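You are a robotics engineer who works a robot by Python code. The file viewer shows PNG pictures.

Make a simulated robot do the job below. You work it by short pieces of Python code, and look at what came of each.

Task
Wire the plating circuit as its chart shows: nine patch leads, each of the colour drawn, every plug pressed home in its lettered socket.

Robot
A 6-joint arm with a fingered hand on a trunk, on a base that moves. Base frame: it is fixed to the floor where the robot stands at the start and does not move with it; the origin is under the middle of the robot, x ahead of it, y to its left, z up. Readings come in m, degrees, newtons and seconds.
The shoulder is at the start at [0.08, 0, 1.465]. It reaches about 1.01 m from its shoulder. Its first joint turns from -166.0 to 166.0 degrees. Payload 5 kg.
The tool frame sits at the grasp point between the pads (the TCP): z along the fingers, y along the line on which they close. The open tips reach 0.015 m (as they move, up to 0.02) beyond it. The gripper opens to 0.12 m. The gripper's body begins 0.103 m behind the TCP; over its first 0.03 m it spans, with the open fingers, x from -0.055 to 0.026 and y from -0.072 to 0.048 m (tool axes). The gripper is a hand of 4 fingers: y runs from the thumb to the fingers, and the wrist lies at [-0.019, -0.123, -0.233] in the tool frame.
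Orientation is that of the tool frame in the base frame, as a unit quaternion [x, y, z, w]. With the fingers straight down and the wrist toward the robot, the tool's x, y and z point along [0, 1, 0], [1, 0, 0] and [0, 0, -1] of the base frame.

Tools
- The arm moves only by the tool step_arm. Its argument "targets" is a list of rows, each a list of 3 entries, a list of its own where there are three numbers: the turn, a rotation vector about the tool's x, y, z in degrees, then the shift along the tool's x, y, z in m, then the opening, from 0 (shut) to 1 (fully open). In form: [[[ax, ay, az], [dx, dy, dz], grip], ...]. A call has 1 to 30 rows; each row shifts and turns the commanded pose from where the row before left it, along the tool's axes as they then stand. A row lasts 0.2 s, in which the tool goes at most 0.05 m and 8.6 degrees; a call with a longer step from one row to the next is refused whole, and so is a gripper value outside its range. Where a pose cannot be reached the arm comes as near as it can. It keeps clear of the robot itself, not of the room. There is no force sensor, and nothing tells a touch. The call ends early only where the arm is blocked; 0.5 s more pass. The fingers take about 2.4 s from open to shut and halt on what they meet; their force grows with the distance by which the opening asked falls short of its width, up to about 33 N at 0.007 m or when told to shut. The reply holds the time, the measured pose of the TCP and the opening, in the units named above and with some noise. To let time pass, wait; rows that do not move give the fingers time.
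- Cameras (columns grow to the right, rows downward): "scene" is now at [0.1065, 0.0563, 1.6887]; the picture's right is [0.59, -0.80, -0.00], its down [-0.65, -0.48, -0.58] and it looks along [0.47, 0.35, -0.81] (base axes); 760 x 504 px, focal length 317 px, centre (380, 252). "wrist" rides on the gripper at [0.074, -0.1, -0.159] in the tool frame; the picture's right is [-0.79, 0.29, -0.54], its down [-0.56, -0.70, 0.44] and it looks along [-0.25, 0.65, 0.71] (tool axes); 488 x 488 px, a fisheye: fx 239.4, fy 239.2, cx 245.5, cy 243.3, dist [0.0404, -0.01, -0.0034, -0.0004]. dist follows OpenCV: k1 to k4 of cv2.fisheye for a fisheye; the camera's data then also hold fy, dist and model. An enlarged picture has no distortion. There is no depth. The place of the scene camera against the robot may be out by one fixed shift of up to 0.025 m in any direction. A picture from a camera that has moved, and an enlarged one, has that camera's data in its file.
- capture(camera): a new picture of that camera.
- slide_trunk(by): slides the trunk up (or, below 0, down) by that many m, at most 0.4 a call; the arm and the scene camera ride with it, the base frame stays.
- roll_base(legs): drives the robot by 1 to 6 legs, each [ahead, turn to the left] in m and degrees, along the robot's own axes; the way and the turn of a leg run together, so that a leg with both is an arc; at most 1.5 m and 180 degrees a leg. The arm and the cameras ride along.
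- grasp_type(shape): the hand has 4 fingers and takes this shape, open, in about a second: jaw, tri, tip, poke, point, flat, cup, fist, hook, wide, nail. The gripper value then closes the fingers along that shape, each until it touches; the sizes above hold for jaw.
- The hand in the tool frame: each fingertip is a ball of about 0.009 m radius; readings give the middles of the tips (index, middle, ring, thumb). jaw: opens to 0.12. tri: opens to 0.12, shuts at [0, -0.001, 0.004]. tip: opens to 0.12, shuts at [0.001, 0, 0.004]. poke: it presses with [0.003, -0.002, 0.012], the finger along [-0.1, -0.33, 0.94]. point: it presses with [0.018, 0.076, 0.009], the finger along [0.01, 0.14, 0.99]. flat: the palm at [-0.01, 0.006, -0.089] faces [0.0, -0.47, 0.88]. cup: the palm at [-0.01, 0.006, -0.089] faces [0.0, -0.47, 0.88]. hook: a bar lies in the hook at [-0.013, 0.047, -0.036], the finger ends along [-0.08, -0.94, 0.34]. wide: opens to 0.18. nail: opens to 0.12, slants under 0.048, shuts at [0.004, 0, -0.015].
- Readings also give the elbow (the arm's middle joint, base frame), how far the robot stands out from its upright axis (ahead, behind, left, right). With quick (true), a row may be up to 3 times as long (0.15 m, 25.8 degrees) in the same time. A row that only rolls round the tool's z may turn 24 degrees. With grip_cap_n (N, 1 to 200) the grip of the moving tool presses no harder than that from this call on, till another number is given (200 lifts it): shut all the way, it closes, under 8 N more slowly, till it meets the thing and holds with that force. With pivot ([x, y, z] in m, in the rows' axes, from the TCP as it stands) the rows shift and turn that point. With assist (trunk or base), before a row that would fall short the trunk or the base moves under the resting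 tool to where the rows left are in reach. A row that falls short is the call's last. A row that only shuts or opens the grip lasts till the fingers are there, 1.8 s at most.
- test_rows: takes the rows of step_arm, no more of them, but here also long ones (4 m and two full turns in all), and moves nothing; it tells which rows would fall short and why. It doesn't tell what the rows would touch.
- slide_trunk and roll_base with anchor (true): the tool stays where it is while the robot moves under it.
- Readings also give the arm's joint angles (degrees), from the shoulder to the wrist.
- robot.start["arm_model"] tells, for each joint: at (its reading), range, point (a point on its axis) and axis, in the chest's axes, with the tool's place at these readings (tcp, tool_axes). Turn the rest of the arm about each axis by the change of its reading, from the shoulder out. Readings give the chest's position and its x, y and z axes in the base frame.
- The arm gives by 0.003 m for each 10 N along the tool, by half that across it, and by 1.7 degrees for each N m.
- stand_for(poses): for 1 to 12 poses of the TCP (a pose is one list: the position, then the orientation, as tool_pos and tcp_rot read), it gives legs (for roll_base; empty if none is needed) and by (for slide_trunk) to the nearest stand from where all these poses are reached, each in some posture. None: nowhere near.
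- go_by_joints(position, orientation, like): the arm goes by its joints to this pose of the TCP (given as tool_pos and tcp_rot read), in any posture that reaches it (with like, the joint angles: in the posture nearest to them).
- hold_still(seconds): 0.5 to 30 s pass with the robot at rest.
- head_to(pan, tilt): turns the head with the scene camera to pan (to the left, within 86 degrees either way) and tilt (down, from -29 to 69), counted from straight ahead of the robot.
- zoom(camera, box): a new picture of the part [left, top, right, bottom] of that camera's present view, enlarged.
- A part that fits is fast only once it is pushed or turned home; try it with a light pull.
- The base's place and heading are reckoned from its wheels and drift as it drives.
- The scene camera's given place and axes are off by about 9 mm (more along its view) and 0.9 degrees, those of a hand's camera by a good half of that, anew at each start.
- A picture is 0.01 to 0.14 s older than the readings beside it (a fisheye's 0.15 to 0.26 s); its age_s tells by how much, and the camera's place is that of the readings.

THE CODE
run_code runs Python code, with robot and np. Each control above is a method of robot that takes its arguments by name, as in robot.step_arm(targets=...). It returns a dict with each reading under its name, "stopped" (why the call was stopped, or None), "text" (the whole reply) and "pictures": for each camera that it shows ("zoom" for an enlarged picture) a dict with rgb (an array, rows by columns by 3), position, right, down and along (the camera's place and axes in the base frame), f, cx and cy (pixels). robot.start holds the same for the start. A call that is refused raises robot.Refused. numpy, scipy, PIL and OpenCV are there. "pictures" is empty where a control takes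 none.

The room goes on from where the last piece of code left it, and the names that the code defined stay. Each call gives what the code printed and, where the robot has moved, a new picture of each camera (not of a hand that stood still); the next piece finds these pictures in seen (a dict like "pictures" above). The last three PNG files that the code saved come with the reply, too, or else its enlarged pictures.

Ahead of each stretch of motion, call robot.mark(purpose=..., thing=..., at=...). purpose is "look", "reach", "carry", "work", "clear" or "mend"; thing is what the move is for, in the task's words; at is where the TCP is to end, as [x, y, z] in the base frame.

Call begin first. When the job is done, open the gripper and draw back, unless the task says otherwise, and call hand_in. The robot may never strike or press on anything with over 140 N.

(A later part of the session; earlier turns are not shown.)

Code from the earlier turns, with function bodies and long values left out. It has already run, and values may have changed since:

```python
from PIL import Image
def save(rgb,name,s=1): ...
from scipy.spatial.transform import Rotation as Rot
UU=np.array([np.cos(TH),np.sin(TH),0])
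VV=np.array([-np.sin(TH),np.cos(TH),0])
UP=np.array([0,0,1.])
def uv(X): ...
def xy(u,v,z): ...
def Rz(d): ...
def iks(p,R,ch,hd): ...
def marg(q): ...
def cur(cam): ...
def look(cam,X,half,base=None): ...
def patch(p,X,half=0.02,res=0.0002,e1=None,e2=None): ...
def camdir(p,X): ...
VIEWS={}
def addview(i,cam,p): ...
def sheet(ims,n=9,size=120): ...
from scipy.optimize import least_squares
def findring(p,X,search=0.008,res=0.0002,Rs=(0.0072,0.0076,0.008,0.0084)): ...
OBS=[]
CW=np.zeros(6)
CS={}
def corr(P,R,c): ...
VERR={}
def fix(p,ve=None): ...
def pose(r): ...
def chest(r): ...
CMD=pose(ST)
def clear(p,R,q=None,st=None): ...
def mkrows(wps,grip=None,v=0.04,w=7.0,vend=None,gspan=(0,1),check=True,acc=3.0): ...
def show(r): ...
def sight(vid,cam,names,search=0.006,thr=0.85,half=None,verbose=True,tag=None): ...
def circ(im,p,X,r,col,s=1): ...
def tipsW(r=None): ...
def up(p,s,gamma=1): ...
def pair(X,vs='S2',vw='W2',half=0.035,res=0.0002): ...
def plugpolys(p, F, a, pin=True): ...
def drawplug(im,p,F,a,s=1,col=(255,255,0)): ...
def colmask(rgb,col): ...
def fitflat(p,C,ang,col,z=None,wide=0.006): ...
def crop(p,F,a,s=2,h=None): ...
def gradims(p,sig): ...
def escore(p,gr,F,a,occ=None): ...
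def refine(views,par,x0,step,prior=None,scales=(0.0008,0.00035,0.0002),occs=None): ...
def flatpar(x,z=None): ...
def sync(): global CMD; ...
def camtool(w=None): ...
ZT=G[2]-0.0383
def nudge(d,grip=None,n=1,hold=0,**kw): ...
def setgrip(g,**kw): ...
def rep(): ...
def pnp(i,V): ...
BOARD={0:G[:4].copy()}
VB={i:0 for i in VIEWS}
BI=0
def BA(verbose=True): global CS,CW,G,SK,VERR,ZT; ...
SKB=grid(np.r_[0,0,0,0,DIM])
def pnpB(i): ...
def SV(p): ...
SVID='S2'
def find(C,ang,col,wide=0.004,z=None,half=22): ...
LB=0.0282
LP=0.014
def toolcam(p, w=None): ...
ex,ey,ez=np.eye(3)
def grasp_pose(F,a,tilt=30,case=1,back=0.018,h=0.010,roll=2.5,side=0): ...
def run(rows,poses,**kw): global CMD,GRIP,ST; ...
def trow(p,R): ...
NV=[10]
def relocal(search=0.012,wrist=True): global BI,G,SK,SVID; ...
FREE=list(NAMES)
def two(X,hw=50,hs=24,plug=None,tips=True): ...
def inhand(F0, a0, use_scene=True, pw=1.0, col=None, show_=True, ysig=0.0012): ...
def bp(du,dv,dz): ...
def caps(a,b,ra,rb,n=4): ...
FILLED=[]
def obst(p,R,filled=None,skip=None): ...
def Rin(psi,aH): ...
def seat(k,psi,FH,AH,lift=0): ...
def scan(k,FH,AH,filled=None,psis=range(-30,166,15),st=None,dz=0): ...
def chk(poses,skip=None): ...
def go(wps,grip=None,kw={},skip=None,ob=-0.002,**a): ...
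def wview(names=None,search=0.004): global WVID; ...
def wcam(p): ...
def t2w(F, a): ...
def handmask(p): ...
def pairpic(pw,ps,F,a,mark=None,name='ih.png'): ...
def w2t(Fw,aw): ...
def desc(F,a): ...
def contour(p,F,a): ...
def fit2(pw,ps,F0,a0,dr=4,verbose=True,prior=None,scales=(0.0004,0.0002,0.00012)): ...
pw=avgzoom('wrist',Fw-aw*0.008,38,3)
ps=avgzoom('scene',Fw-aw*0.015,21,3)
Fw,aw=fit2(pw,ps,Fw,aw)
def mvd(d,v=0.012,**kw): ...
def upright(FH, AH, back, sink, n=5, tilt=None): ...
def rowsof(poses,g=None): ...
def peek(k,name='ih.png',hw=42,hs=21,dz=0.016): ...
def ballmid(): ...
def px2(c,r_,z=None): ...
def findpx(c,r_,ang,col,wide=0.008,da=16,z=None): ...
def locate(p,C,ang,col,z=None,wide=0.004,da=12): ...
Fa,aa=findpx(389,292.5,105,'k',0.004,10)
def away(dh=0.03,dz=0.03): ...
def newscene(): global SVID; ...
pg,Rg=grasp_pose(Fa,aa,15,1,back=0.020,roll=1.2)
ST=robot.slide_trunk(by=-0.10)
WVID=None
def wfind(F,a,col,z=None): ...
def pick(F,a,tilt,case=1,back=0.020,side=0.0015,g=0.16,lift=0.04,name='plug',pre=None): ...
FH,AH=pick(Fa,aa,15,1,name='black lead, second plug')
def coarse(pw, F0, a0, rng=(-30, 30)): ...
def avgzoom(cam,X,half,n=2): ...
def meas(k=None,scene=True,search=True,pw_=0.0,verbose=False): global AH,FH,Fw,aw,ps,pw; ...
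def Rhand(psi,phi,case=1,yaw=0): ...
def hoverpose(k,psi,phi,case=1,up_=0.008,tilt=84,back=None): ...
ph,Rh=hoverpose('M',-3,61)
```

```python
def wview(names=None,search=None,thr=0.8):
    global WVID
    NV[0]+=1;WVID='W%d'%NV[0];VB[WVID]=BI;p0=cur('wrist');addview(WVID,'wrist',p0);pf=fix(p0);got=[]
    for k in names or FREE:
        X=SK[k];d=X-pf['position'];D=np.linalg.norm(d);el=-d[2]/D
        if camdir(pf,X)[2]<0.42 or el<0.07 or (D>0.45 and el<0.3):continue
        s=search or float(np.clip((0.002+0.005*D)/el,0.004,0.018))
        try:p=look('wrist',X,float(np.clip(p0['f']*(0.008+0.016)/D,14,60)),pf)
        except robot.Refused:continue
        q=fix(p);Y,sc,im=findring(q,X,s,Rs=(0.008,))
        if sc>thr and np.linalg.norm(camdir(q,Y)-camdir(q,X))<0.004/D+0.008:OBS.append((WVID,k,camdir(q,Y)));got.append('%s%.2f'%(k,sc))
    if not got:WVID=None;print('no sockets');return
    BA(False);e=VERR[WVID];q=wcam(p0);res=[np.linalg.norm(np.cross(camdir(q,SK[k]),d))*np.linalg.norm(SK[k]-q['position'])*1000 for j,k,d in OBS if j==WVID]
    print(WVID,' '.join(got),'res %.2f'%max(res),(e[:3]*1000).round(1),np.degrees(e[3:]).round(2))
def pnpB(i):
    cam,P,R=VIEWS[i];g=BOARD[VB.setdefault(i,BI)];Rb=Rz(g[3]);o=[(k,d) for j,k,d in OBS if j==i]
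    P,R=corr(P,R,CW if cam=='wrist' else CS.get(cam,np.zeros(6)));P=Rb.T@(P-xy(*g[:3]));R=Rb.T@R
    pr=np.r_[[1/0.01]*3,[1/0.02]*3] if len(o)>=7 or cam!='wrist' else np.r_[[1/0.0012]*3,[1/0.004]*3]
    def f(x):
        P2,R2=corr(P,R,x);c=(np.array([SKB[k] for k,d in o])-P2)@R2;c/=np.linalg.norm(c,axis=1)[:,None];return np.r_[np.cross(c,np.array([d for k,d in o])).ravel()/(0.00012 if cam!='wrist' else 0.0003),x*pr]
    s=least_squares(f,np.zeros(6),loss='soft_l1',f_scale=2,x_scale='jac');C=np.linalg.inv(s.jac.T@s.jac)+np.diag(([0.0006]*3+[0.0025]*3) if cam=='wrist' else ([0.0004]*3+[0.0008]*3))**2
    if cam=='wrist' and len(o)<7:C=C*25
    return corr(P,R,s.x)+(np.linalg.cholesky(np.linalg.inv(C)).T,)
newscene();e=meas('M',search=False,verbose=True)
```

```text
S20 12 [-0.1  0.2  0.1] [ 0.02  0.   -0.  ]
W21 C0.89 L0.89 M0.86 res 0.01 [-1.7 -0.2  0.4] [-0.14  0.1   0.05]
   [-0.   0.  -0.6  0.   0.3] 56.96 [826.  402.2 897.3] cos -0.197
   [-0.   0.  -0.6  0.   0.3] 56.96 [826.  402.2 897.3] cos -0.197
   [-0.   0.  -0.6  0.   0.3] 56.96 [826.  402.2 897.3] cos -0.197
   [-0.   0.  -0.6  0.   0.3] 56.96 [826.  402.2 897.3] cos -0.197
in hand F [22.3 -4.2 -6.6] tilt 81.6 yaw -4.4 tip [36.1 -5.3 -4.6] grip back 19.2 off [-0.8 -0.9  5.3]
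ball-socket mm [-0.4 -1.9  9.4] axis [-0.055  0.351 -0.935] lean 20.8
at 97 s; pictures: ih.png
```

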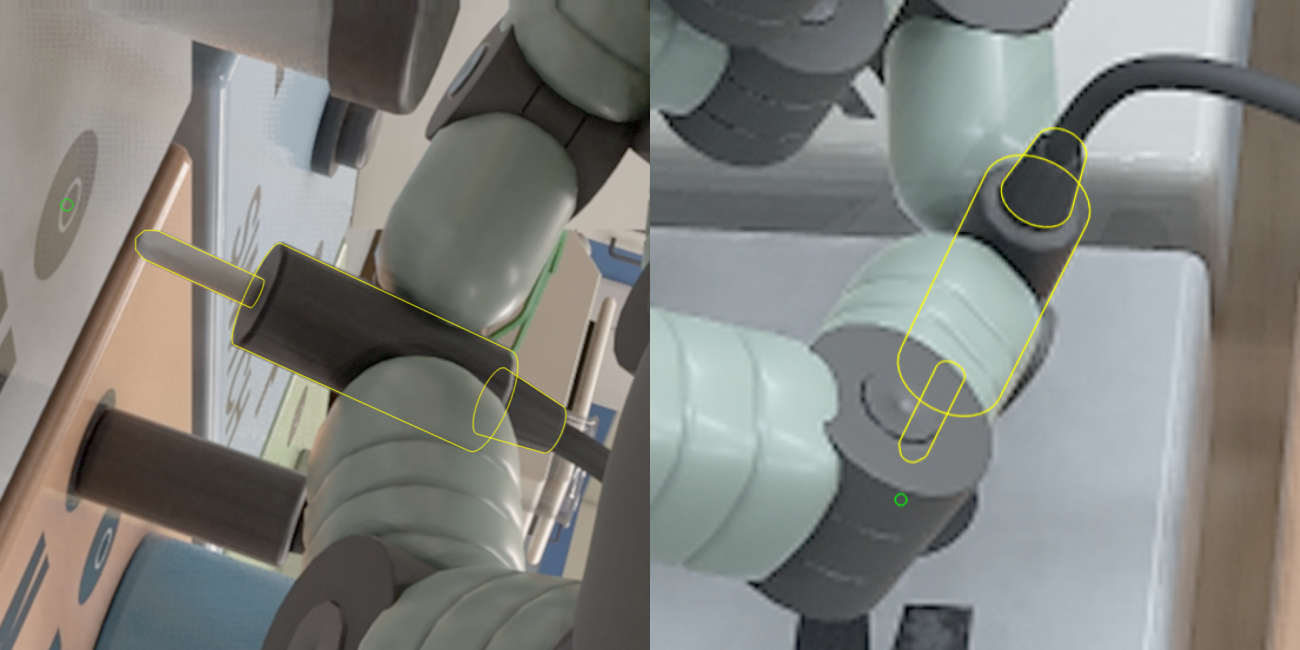

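```python
def ballnow(): 
    p,R=pose(ST);return p+R@(FH+AH*(LP-0.0017))
def dip(k,e,depth=0.0014):
    off=ballnow()-(SK[k]+e)   # reading minus picture
    robot.mark(purpose='work',thing='plug into socket '+k,at=(pose(ST)[0]-e-UP*0.013).tolist())
    if e[2]>0.0055 or np.hypot(*e[:2])>0.002:
        mvd(-e+UP*0.0035,v=0.006)
    e2=ballnow()-off-SK[k];print('ball by reading',(uv(e2)*1000).round(1))
    p_,R_=CMD;d1=-e2*np.array([1,1,0])-UP*0.0008;d2=-UP*(e2[2]-0.0008+depth);poses=[(p_+d1,R_),(p_+d1+d2,R_)];run(rowsof(poses),poses)
    e3=ballnow()-off-SK[k];print('ball by reading',(uv(e3)*1000).round(1));return off
off=dip('M',e);peek('M',hw=36)
```

```text
t 97.6 stop None tcp [0.83   0.3836 0.9186] err mm [ 0.5  1.  -2.2] deg [-0.24 -0.18 -0.  ] w 0.0049 tips [0.0058, 0.011, -0.0137] [0.0033, -0.0147, -0.0157]
   asked [ 0.4  1.9 -5.9] went [ 0.5  3.4 -8.7]
ball by reading [0.1 1.5 0.7]
t 98.3 stop None tcp [0.8301 0.3816 0.9188] err mm [0.6 0.5 0.1] deg [-0.25  0.04  0.02] w 0.0049 tips [0.0058, 0.011, -0.0137] [0.0033, -0.0147, -0.0157]
ball by reading [ 0.2 -0.5  1. ]
at 98 s; pictures: scene, wrist, ih.png
```

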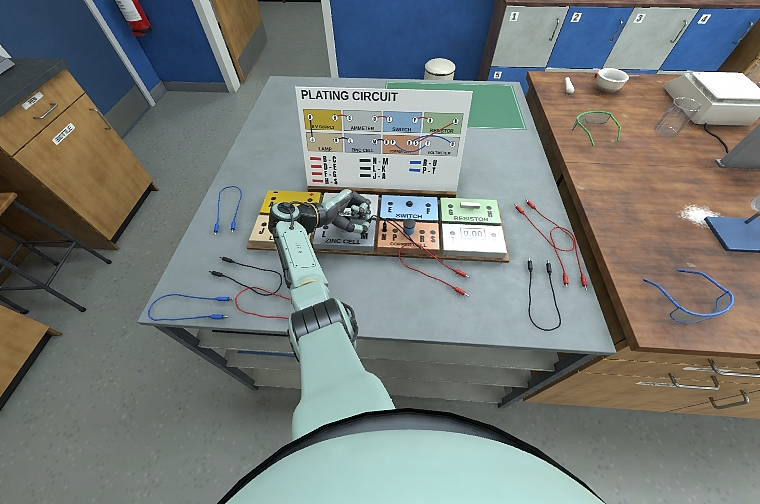

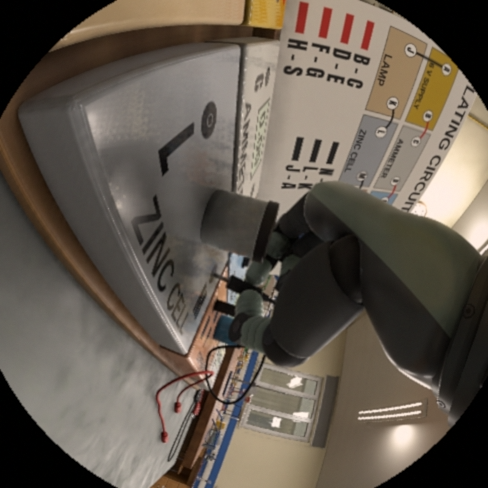

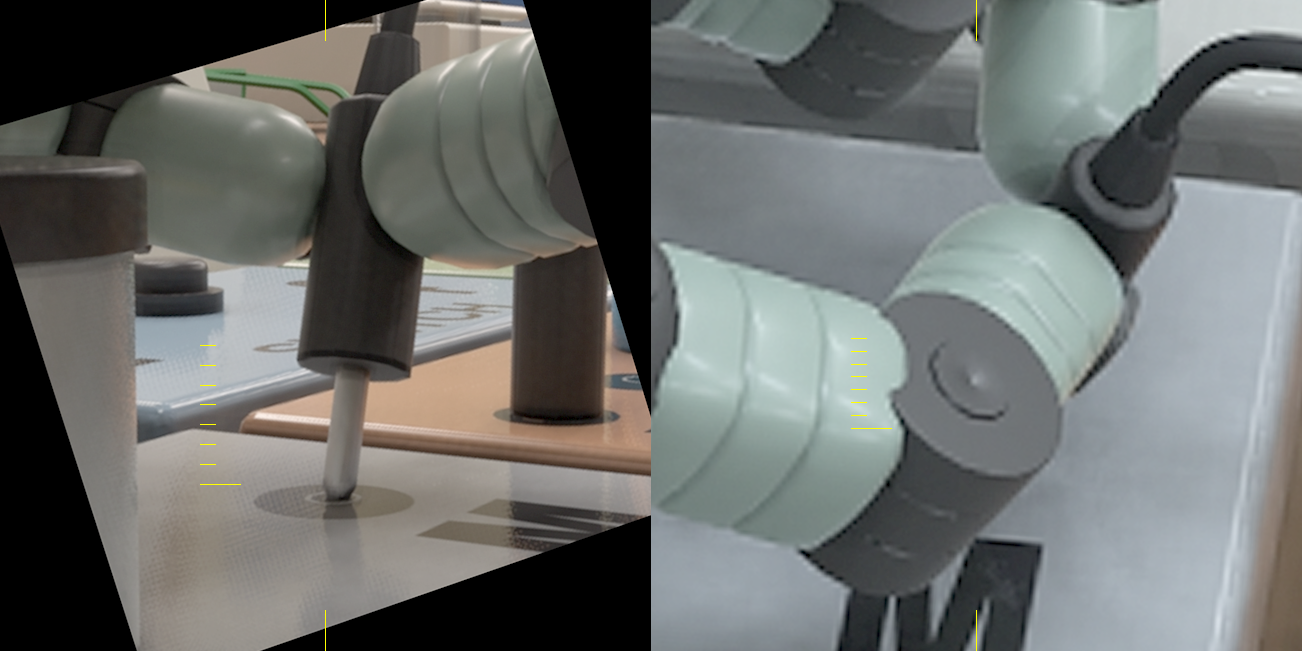

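```python
def upright(k,first=0.002,sink=0.003,over=0.002,n=4):
    p0,R0=CMD;Rm=pose(ST)[1];T=np.array(ST['fingertips']);mid=(T[0]+T[3])/2;back=(FH-mid)@AH;off=FH-AH*back-mid
    ball=p0+R0@(FH+AH*(LP-0.0017))-UP*first;L=back+LP-0.0017
    y=Rm[:,1];dn=Rm.T@-UP;t=np.arctan2(dn[0],dn[2]);c=np.sqrt(1-AH[1]**2);A2=np.array([np.sin(t)*c,AH[1],np.cos(t)*c])
    hz=-Rm[:,2].copy();hz[2]=0;hz/=np.linalg.norm(hz);R1=Rin(np.degrees(np.arctan2(-hz@UU,hz@VV)),A2)
    y1=R1[:,1];R1=Rz(np.degrees(np.arctan2(y[1],y[0])-np.arctan2(y1[1],y1[0])))@R1
    rv=Rot.from_matrix(R1@Rm.T).as_rotvec();off2=Rot.from_rotvec(ey*(t-np.arctan2(AH[0],AH[2]))).as_matrix()@off
    P0=p0+R0@mid-UP*first;P1=ball+UP*(L-sink)-R1@off2+hz*over;out=[(p0-UP*first,R0)] if first else []
    for s in np.linspace(0,1,n+1)[1:]:
        R=Rot.from_rotvec(rv*s).as_matrix()@R0;out.append((P0+(P1-P0)*s+UP*0.002*s*(1-s)*2-R@mid,R))
    print('turn',np.degrees(np.linalg.norm(rv)).round(1),'pinch shift',(uv(P1-P0)*1000).round(1));chk(out,k);return out
def stand(k,s0=None,pic=True):
    global Fw,aw,FH,AH,pw,ps
    wview();X=SK[k];pw=avgzoom('wrist',X+UP*0.022,46,2);ps=avgzoom('scene',X+UP*0.022,21,2)
    def par(x):
        a=-UP+np.radians(x[1])*-UU+np.radians(x[2])*-VV;a/=np.linalg.norm(a);return X-UP*0.002-a*(x[0]+2)/1000+(UU*x[3]+VV*x[4])/1000,a
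    gw=gradims(pw,max(.8,0.0006*pw['f']/0.18));gs=gradims(ps,max(.8,0.0006*ps['f']/1.0));occ=handmask(ps)
    c=sorted([(-escore(pw,gw,*par([s,i,j,0,0]))-escore(ps,gs,*par([s,i,j,0,0]),occ),[s,i,j,0,0]) for s in (np.arange(0,14,1.) if s0 is None else s0+np.arange(-2,2.1,1)) for i in range(-10,11,2) for j in range(-10,11,2)])
    x,sc=max([refine([pw,ps],par,t[1],[.5,1,1,.3,.3],lambda x:2*(x[3]**2+x[4]**2),(0.0004,0.0002),[None,occ]) for t in c[:4]],key=lambda t:t[1])
    Fw,aw=par(x);FH,AH=w2t(Fw,aw);desc(FH,AH);print('pin showing %.1f mm, top leans fwd %.1f left %.1f deg'%tuple(x[:3]),x[3:].round(1),'score %.1f'%sc)
    if pic:
        ims=[]
        for p in (pw,ps):
            s=2;im=up(p,s,.55);drawplug(im,p,Fw,aw,s);q=dict(p);q.update(rgb=im,f=p['f']*s,cx=p['cx']*s,cy=p['cy']*s)
            Y=X+UP*0.02;d=Y-p['position'];d/=np.linalg.norm(d);e1=np.cross(d,UP);e1/=np.linalg.norm(e1);ims.append(patch(q,Y,0.03,0.0001,e1,np.cross(d,e1)))
        save(np.hstack(ims),'ih.png')
    return x
poses=upright('M');r=run(rowsof(poses),poses);x=stand('M')
```

```text
turn 4.2 pinch shift [-1.7 13.4 -2.7]
nearest obstacle zinc 14
t 99.6 stop None tcp [0.8278 0.3932 0.9155] err mm [-0.2 -1.3  1.4] deg [-0.22 -0.02 -0.05] w 0.0054 tips [0.0058, 0.011, -0.0137] [0.0034, -0.0144, -0.0178]
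W22 C0.91 D0.92 L0.85 res 0.01 [1.5 0.7 0.9] [-0.03 -0.01  0.04]
in hand F [17.1 -4.  -1.6] tilt 62.3 yaw -3.8 tip [29.5 -5.   4.9] grip back 17.8 off [-3.2 -1.2  5.9]
pin showing 10.5 mm, top leans fwd -0.5 left -1.2 deg [0. 0.] score 68.3
at 100 s; pictures: scene, wrist, ih.png
```

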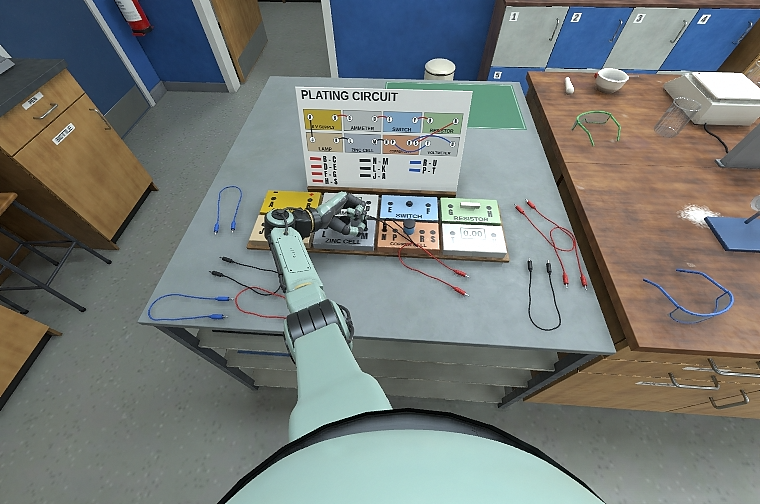

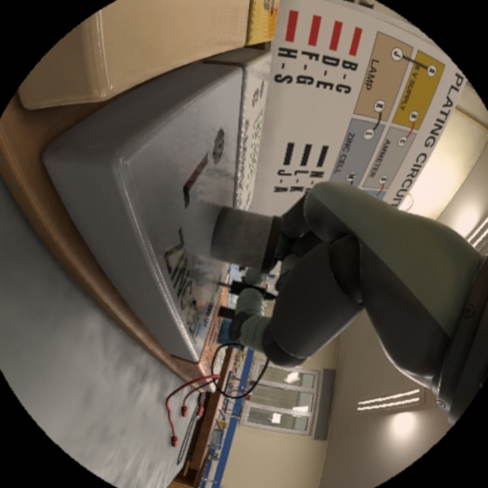

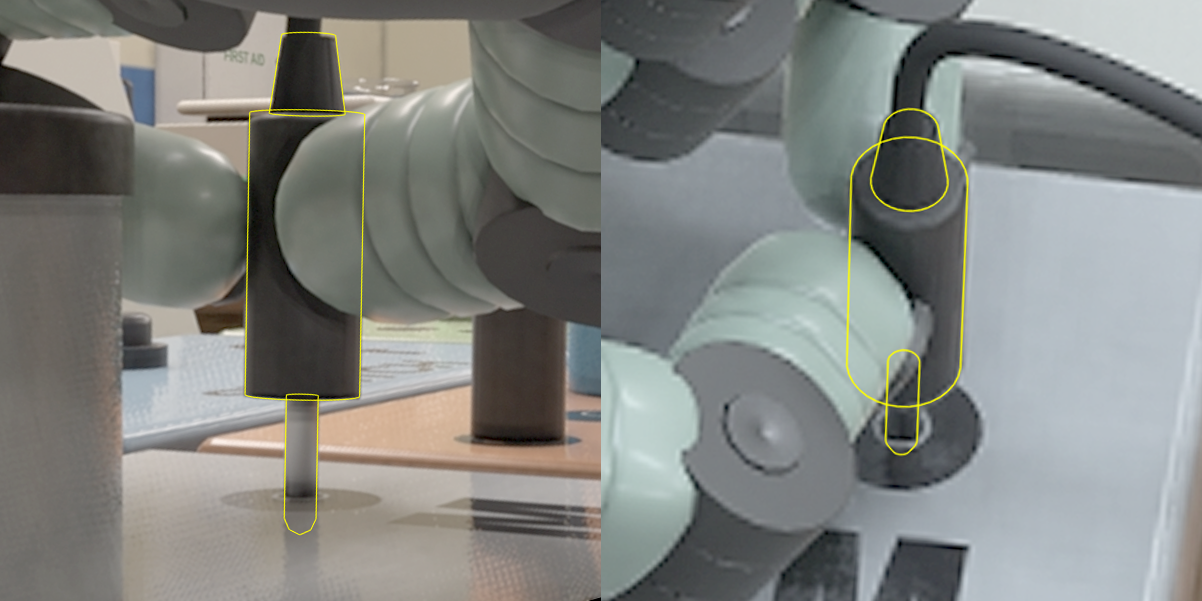

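```python
def corr_lean(x,back=None):
    T=np.array(ST['fingertips']);b=(FH-(T[0]+T[3])/2)@AH;L=b+x[0]/1000+0.002
    return -(np.radians(x[1])*UU+np.radians(x[2])*VV)*L
r=mvd(corr_lean(x)-UP*0.0075,v=0.003,grip_cap_n=12);x=stand('M',x[0]-6.5)
```

```text
t 100.7 stop None tcp [0.8297 0.3951 0.9082] err mm [1.4 0.  1.6] deg [-0.22 -0.02 -0.05] w 0.0042 tips [0.0058, 0.011, -0.0137] [0.0034, -0.0144, -0.0178]
   asked [ 0.3  0.6 -7.5] went [ 1.8  2.  -7.3]
W23 B0.84 C0.87 D0.90 res 0.03 [-1.   0.7 -0.3] [ 0.19 -0.   -0.13]
in hand F [14.3 -4.  -1.9] tilt 60.6 yaw -5.6 tip [26.4 -5.4  5. ] grip back 15.4 off [-3.7 -0.8  6.4]
pin showing 6.8 mm, top leans fwd 1.5 left 0.4 deg [-0.2 -0.1] score 64.2
at 101 s; pictures: scene, wrist, ih.png
```

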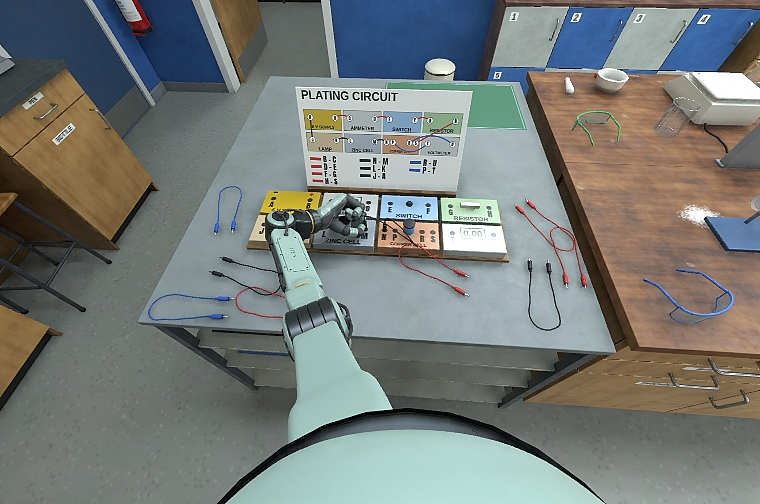

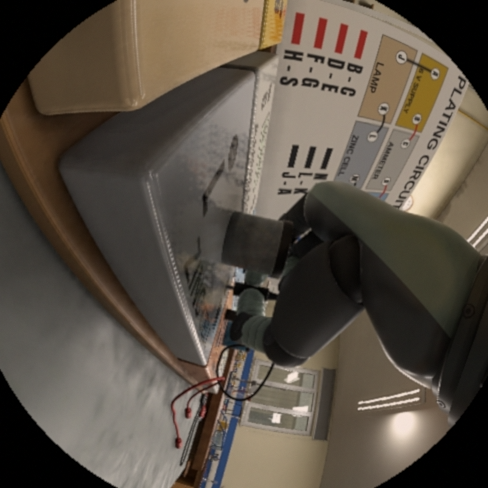

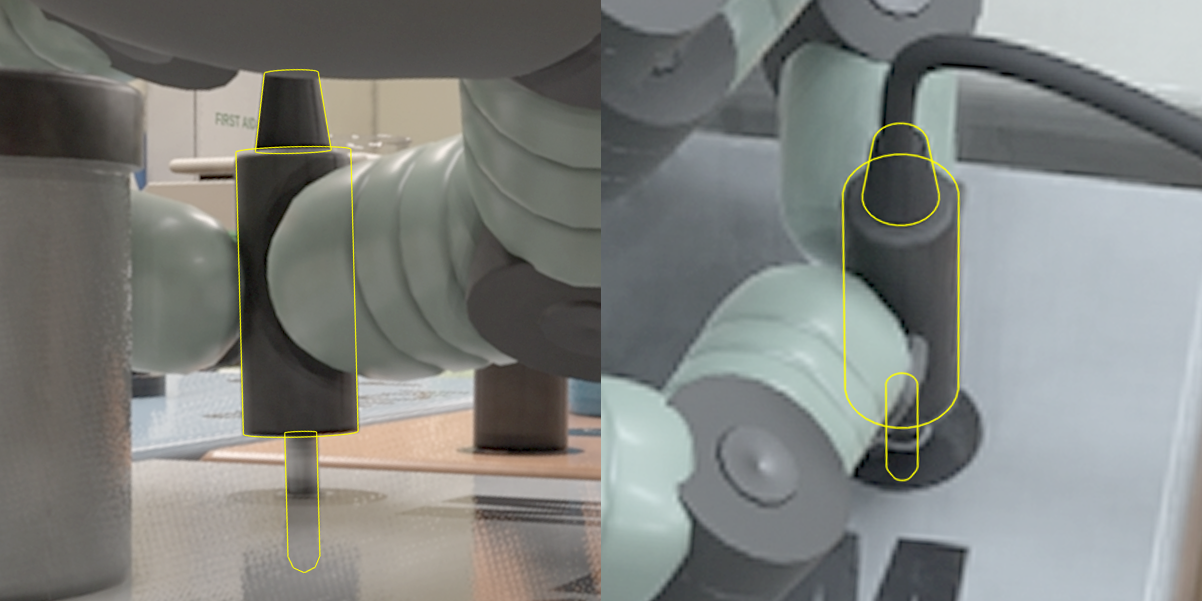

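```python
def regrip(k,x,back=0.0225,g=0.13,cap=30,extra=0):
    T=np.array(ST['fingertips']);mid=(T[0]+T[3])/2;b=(FH-mid)@AH;off=FH-AH*b-mid;off[1]=0;Rm=pose(ST)[1]
    o=Rm@off;o[2]=0;d=corr_lean(x)+o+UP*(back-b+0.001)+extra
    p_,R_=CMD;poses=[(p_,R_),(p_+d*[.5,.5,.7],R_),(p_+d,R_),(p_+d,R_)];rows=rowsof(poses,g);rows[-1][2]=0.0
    p0=pose(ST)[0];r=run(rows,poses,grip_cap_n=cap);print('   asked',(uv(d)*1000).round(1),'went',(uv(pose(r)[0]-p0)*1000).round(1))
regrip('M',x);x=stand('M',x[0])
```

```text
t 103.8 stop None tcp [0.8272 0.386  0.9139] err mm [-0.  -1.5 -0.8] deg [-0.13 -0.17  0.08] w 0.007 tips [0.0059, 0.0105, -0.016] [0.0027, -0.0129, -0.0181]
   asked [-1.  -7.5  8.1] went [-2.4 -9.1  5.7]
W24 C0.91 D0.83 L0.89 res 0.01 [ 0.8  0.1 -0.1] [-0.31 -0.07  0.01]
in hand F [23.8 -3.  -4.8] tilt 59.1 yaw -4.9 tip [35.8 -4.3  2.3] grip back 23.1 off [-0.2  0.1  0.4]
pin showing 6.3 mm, top leans fwd 0.7 left 2.0 deg [ 0.4 -1. ] score 56.0
at 104 s; pictures: scene, wrist, ih.png
```

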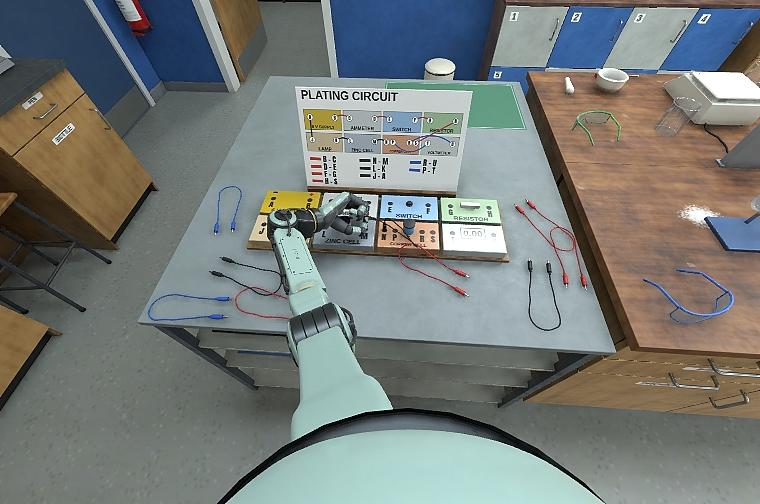

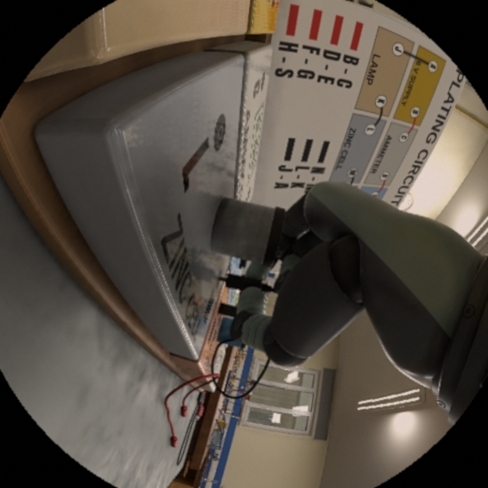

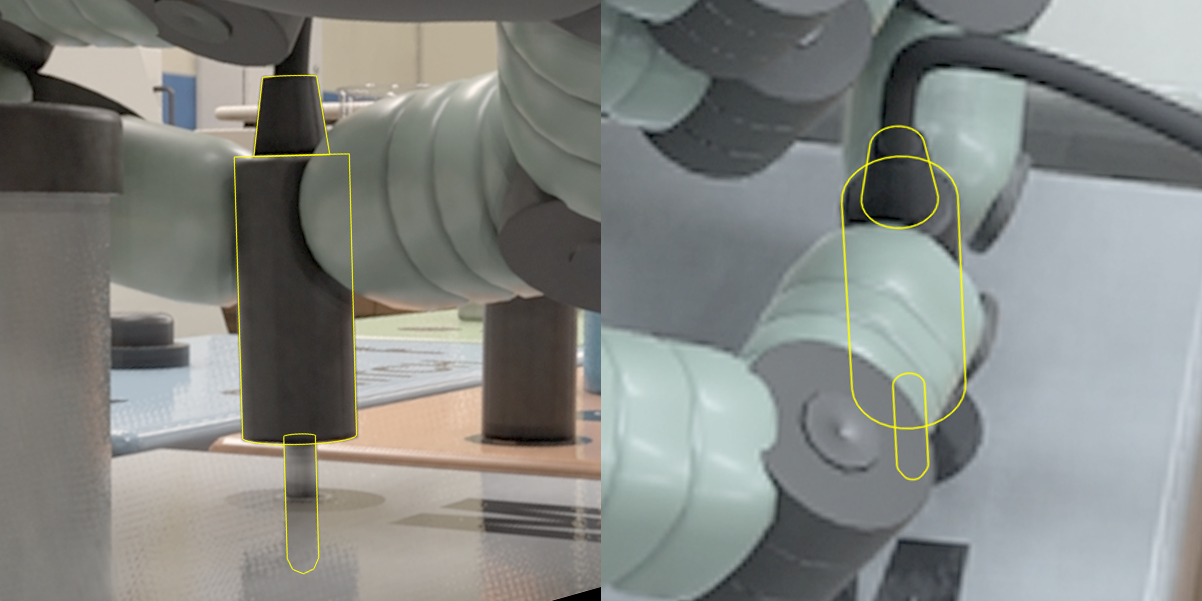

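```python
def corr_lean(x):
    T=np.array(ST['fingertips']);b=(FH-(T[0]+T[3])/2)@AH;L=b+x[0]/1000+0.002
    return -(np.radians(x[1])*UU+np.radians(x[2])*VV)*L-(UU*x[3]+VV*x[4])/1000
r=mvd(corr_lean(x)-0.0008*UU-0.001*VV-UP*(x[0]/1000+0.0055),v=0.003,hold=1);x=stand('M')
```

```text
t 105.1 stop None tcp [0.8275 0.3858 0.9065] err mm [ 1.8 -0.6  3.6] deg [-0.27  0.24  0.38] w 0.0066 tips [0.0059, 0.0105, -0.016] [0.0026, -0.0128, -0.018]
   asked [ -1.6  -1.1 -11.8] went [ 0.3 -0.3 -7.4]
W25 C0.83 D0.85 L0.85 res 0.01 [ 0.5 -1.1 -0.8] [-0.26 -0.07 -0.09]
in hand F [23.1 -3.8 -5.8] tilt 60.6 yaw -6.9 tip [35.2 -5.5  1.1] grip back 22.1 off [-0.3 -0.   0.5]
pin showing 0.3 mm, top leans fwd 2.2 left 0.2 deg [-0.1  0. ] score 47.6
at 105 s; pictures: scene, wrist, ih.png
```

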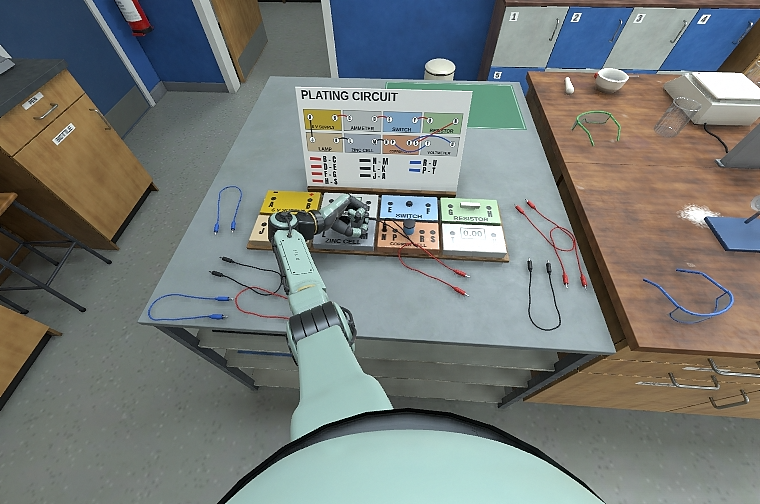

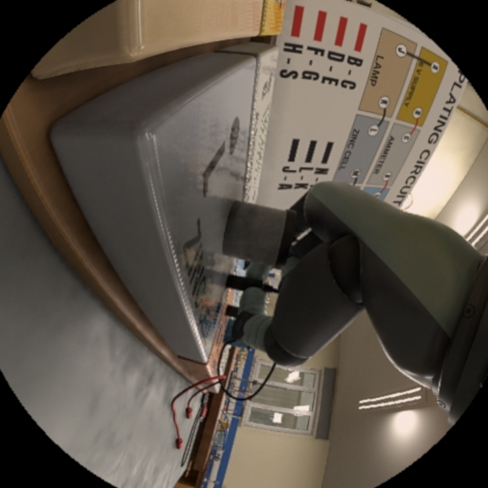

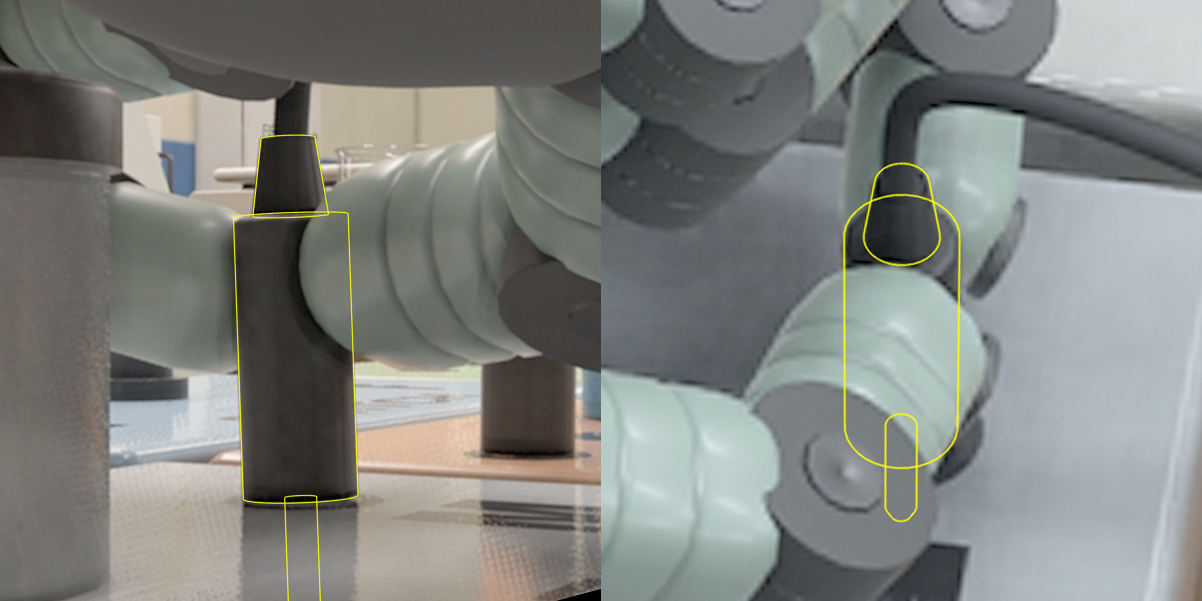

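```python
def pull(k,x,up_=0.010):
    p_,R_=CMD;c=corr_lean(x)*0.6;poses=[(p_+c,R_),(p_+c+UP*up_*.35,R_),(p_+c+UP*up_*.7,R_),(p_+c+UP*up_,R_)]
    z0=pose(ST)[0][2];r=run(rowsof(poses),poses,grip_cap_n=2);print('hand rose %.1f'%((pose(r)[0][2]-z0)*1000));return stand(k,1)
x=pull('M',x)
```

```text
t 106.4 stop None tcp [0.8256 0.3866 0.9099] err mm [ 0.4  0.2 -3. ] deg [-0.15 -0.08 -0.1 ] w 0.0065 tips [0.0047, 0.0116, -0.0143] [0.0039, -0.015, -0.0174]
hand rose 3.4
no sockets
in hand F [25.7 -2.4 -4.8] tilt 62.6 yaw -2.0 tip [38.1 -2.9  1.6] grip back 24.1 off [ 0.   0.1 -0. ]
pin showing 1.8 mm, top leans fwd -2.3 left -1.4 deg [-1.3 -0.7] score 43.1
at 106 s; pictures: scene, wrist, ih.png
```

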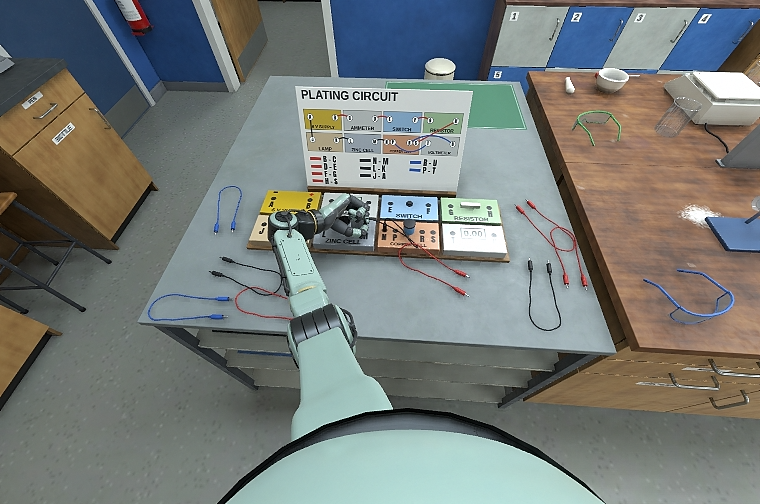

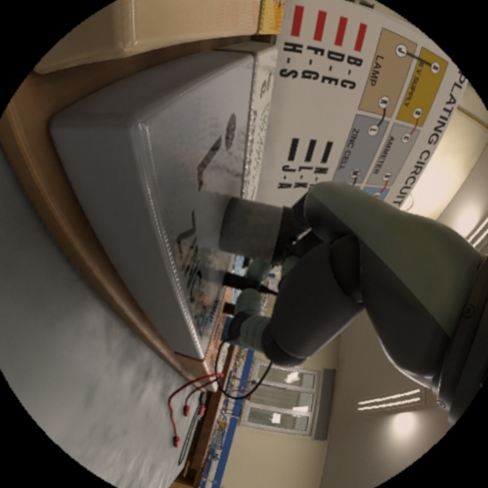

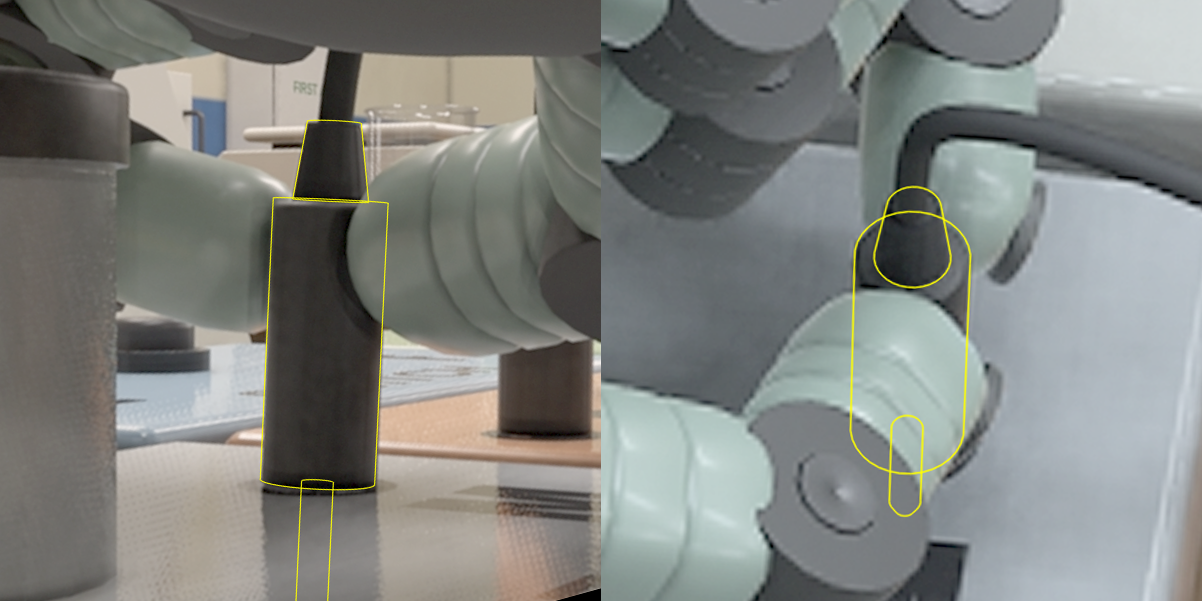

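```python
FILLED.append('M');FREE.remove('M')
def overview(u,v,half=60,name='o.png',s=1.6):
    q=SV(look('scene',xy(u,v,0.87),half,SV(cur('scene'))));save(up(q,s,.85),name);return q
q=overview(0.74,0.22,52)
Fr1,ar1=findpx(461,273.5,-112,'r',0.008,15);im1=np.array(Image.open('a.png'))
Fr2,ar2=findpx(459,291.5,-122,'r',0.008,15);save(sheet([im1,np.array(Image.open('a.png'))],2,350),'a.png')
def reach(F,a,st=None,dzs=(0,0.06,0.12),tilts=(-20,0,15,30),cases=(1,-1),du=0,dv=0):
    ch,hd=chest(st or ST)
    for case in cases:
        for dz in dzs:
            o=[]
            for t in tilts:
                p,R=grasp_pose(F,a,t,case);s=iks(p,R,ch+dz*UP+du*UU+dv*VV,hd)
                o.append('t%d:'%t+('/'.join('%.0f'%marg(q) for q in s)+' '+str(s[1][[0,1,4,5,6]].round(0).astype(int)) if s else '-'))
            print('case',case,'dz',dz,'  '.join(o))
reach(Fr1,ar1);reach(Fr2,ar2);print(ST['trunk travel left (down, up)'],ST['joint angles'])
```

```text
plug [0.7008 0.1099 0.8568] ang -115.5 score 28.6 shift [-0. -0.  0.]
plug [0.6421 0.1175 0.8568] ang -122.0 score 28.3 shift [ 0.6 -3.4 -0. ]
case 1 dz 0 t-20:-  t0:-  t15:-  t30:-
case 1 dz 0.06 t-20:-  t0:-  t15:-  t30:-
case 1 dz 0.12 t-20:-  t0:-  t15:-  t30:-
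case -1 dz 0 t-20:-6/23 [ 32   7  19 -63   2]  t0:-12/24 [ 22   8  -4 -67   7]  t15:1/25 [ 15   9 -22 -69   9]  t30:3/27 [  9  11 -38 -72  11]
case -1 dz 0.06 t-20:-6/23 [ 32   7  22 -54  -2]  t0:-11/23 [ 22   7  -5 -57   8]  t15:5/25 [ 15   8 -23 -60  13]  t30:10/27 [  9  11 -40 -64  18]
case -1 dz 0.12 t-20:0/25 [ 32   8  25 -44  -8]  t0:-10/24 [ 22   8  -6 -47   9]  t15:10/26 [ 15   9 -26 -51  19]  t30:19/29 [  9  12 -45 -56  27]
case 1 dz 0 t-20:-9/-9 [  30   40   23 -124 -176]  t0:-8/-8 [  23   43    9 -123 -166]  t15:-15/-3 [  19   49   -1 -118 -158]  t30:-
case 1 dz 0.06 t-20:-  t0:-  t15:-  t30:-
case 1 dz 0.12 t-20:-  t0:-  t15:-  t30:-
case -1 dz 0 t-20:-1/15 [ 33  -2  15 -63   8]  t0:-7/16 [ 22   0  -9 -69  14]  t15:8/19 [ 14   2 -26 -74  16]  t30:9/21 [  7   5 -41 -78  17]
case -1 dz 0.06 t-20:-3/14 [ 33  -2  17 -54   5]  t0:-6/15 [ 22  -1 -10 -59  15]  t15:11/18 [ 14   1 -27 -65  21]  t30:15/21 [  7   4 -43 -71  23]
case -1 dz 0.12 t-20:-8/15 [ 33  -1  20 -44   0]  t0:-5/16 [ 22   0 -11 -49  18]  t15:14/18 [ 14   2 -30 -56  26]  t30:22/22 [  7   6 -46 -63  31]
[-0.693, 0.147] [-25.0, 35.6, 0.0, 48.5, -70.9, -77.8, 23.8]
at 106 s; pictures: o.png, a.png
```

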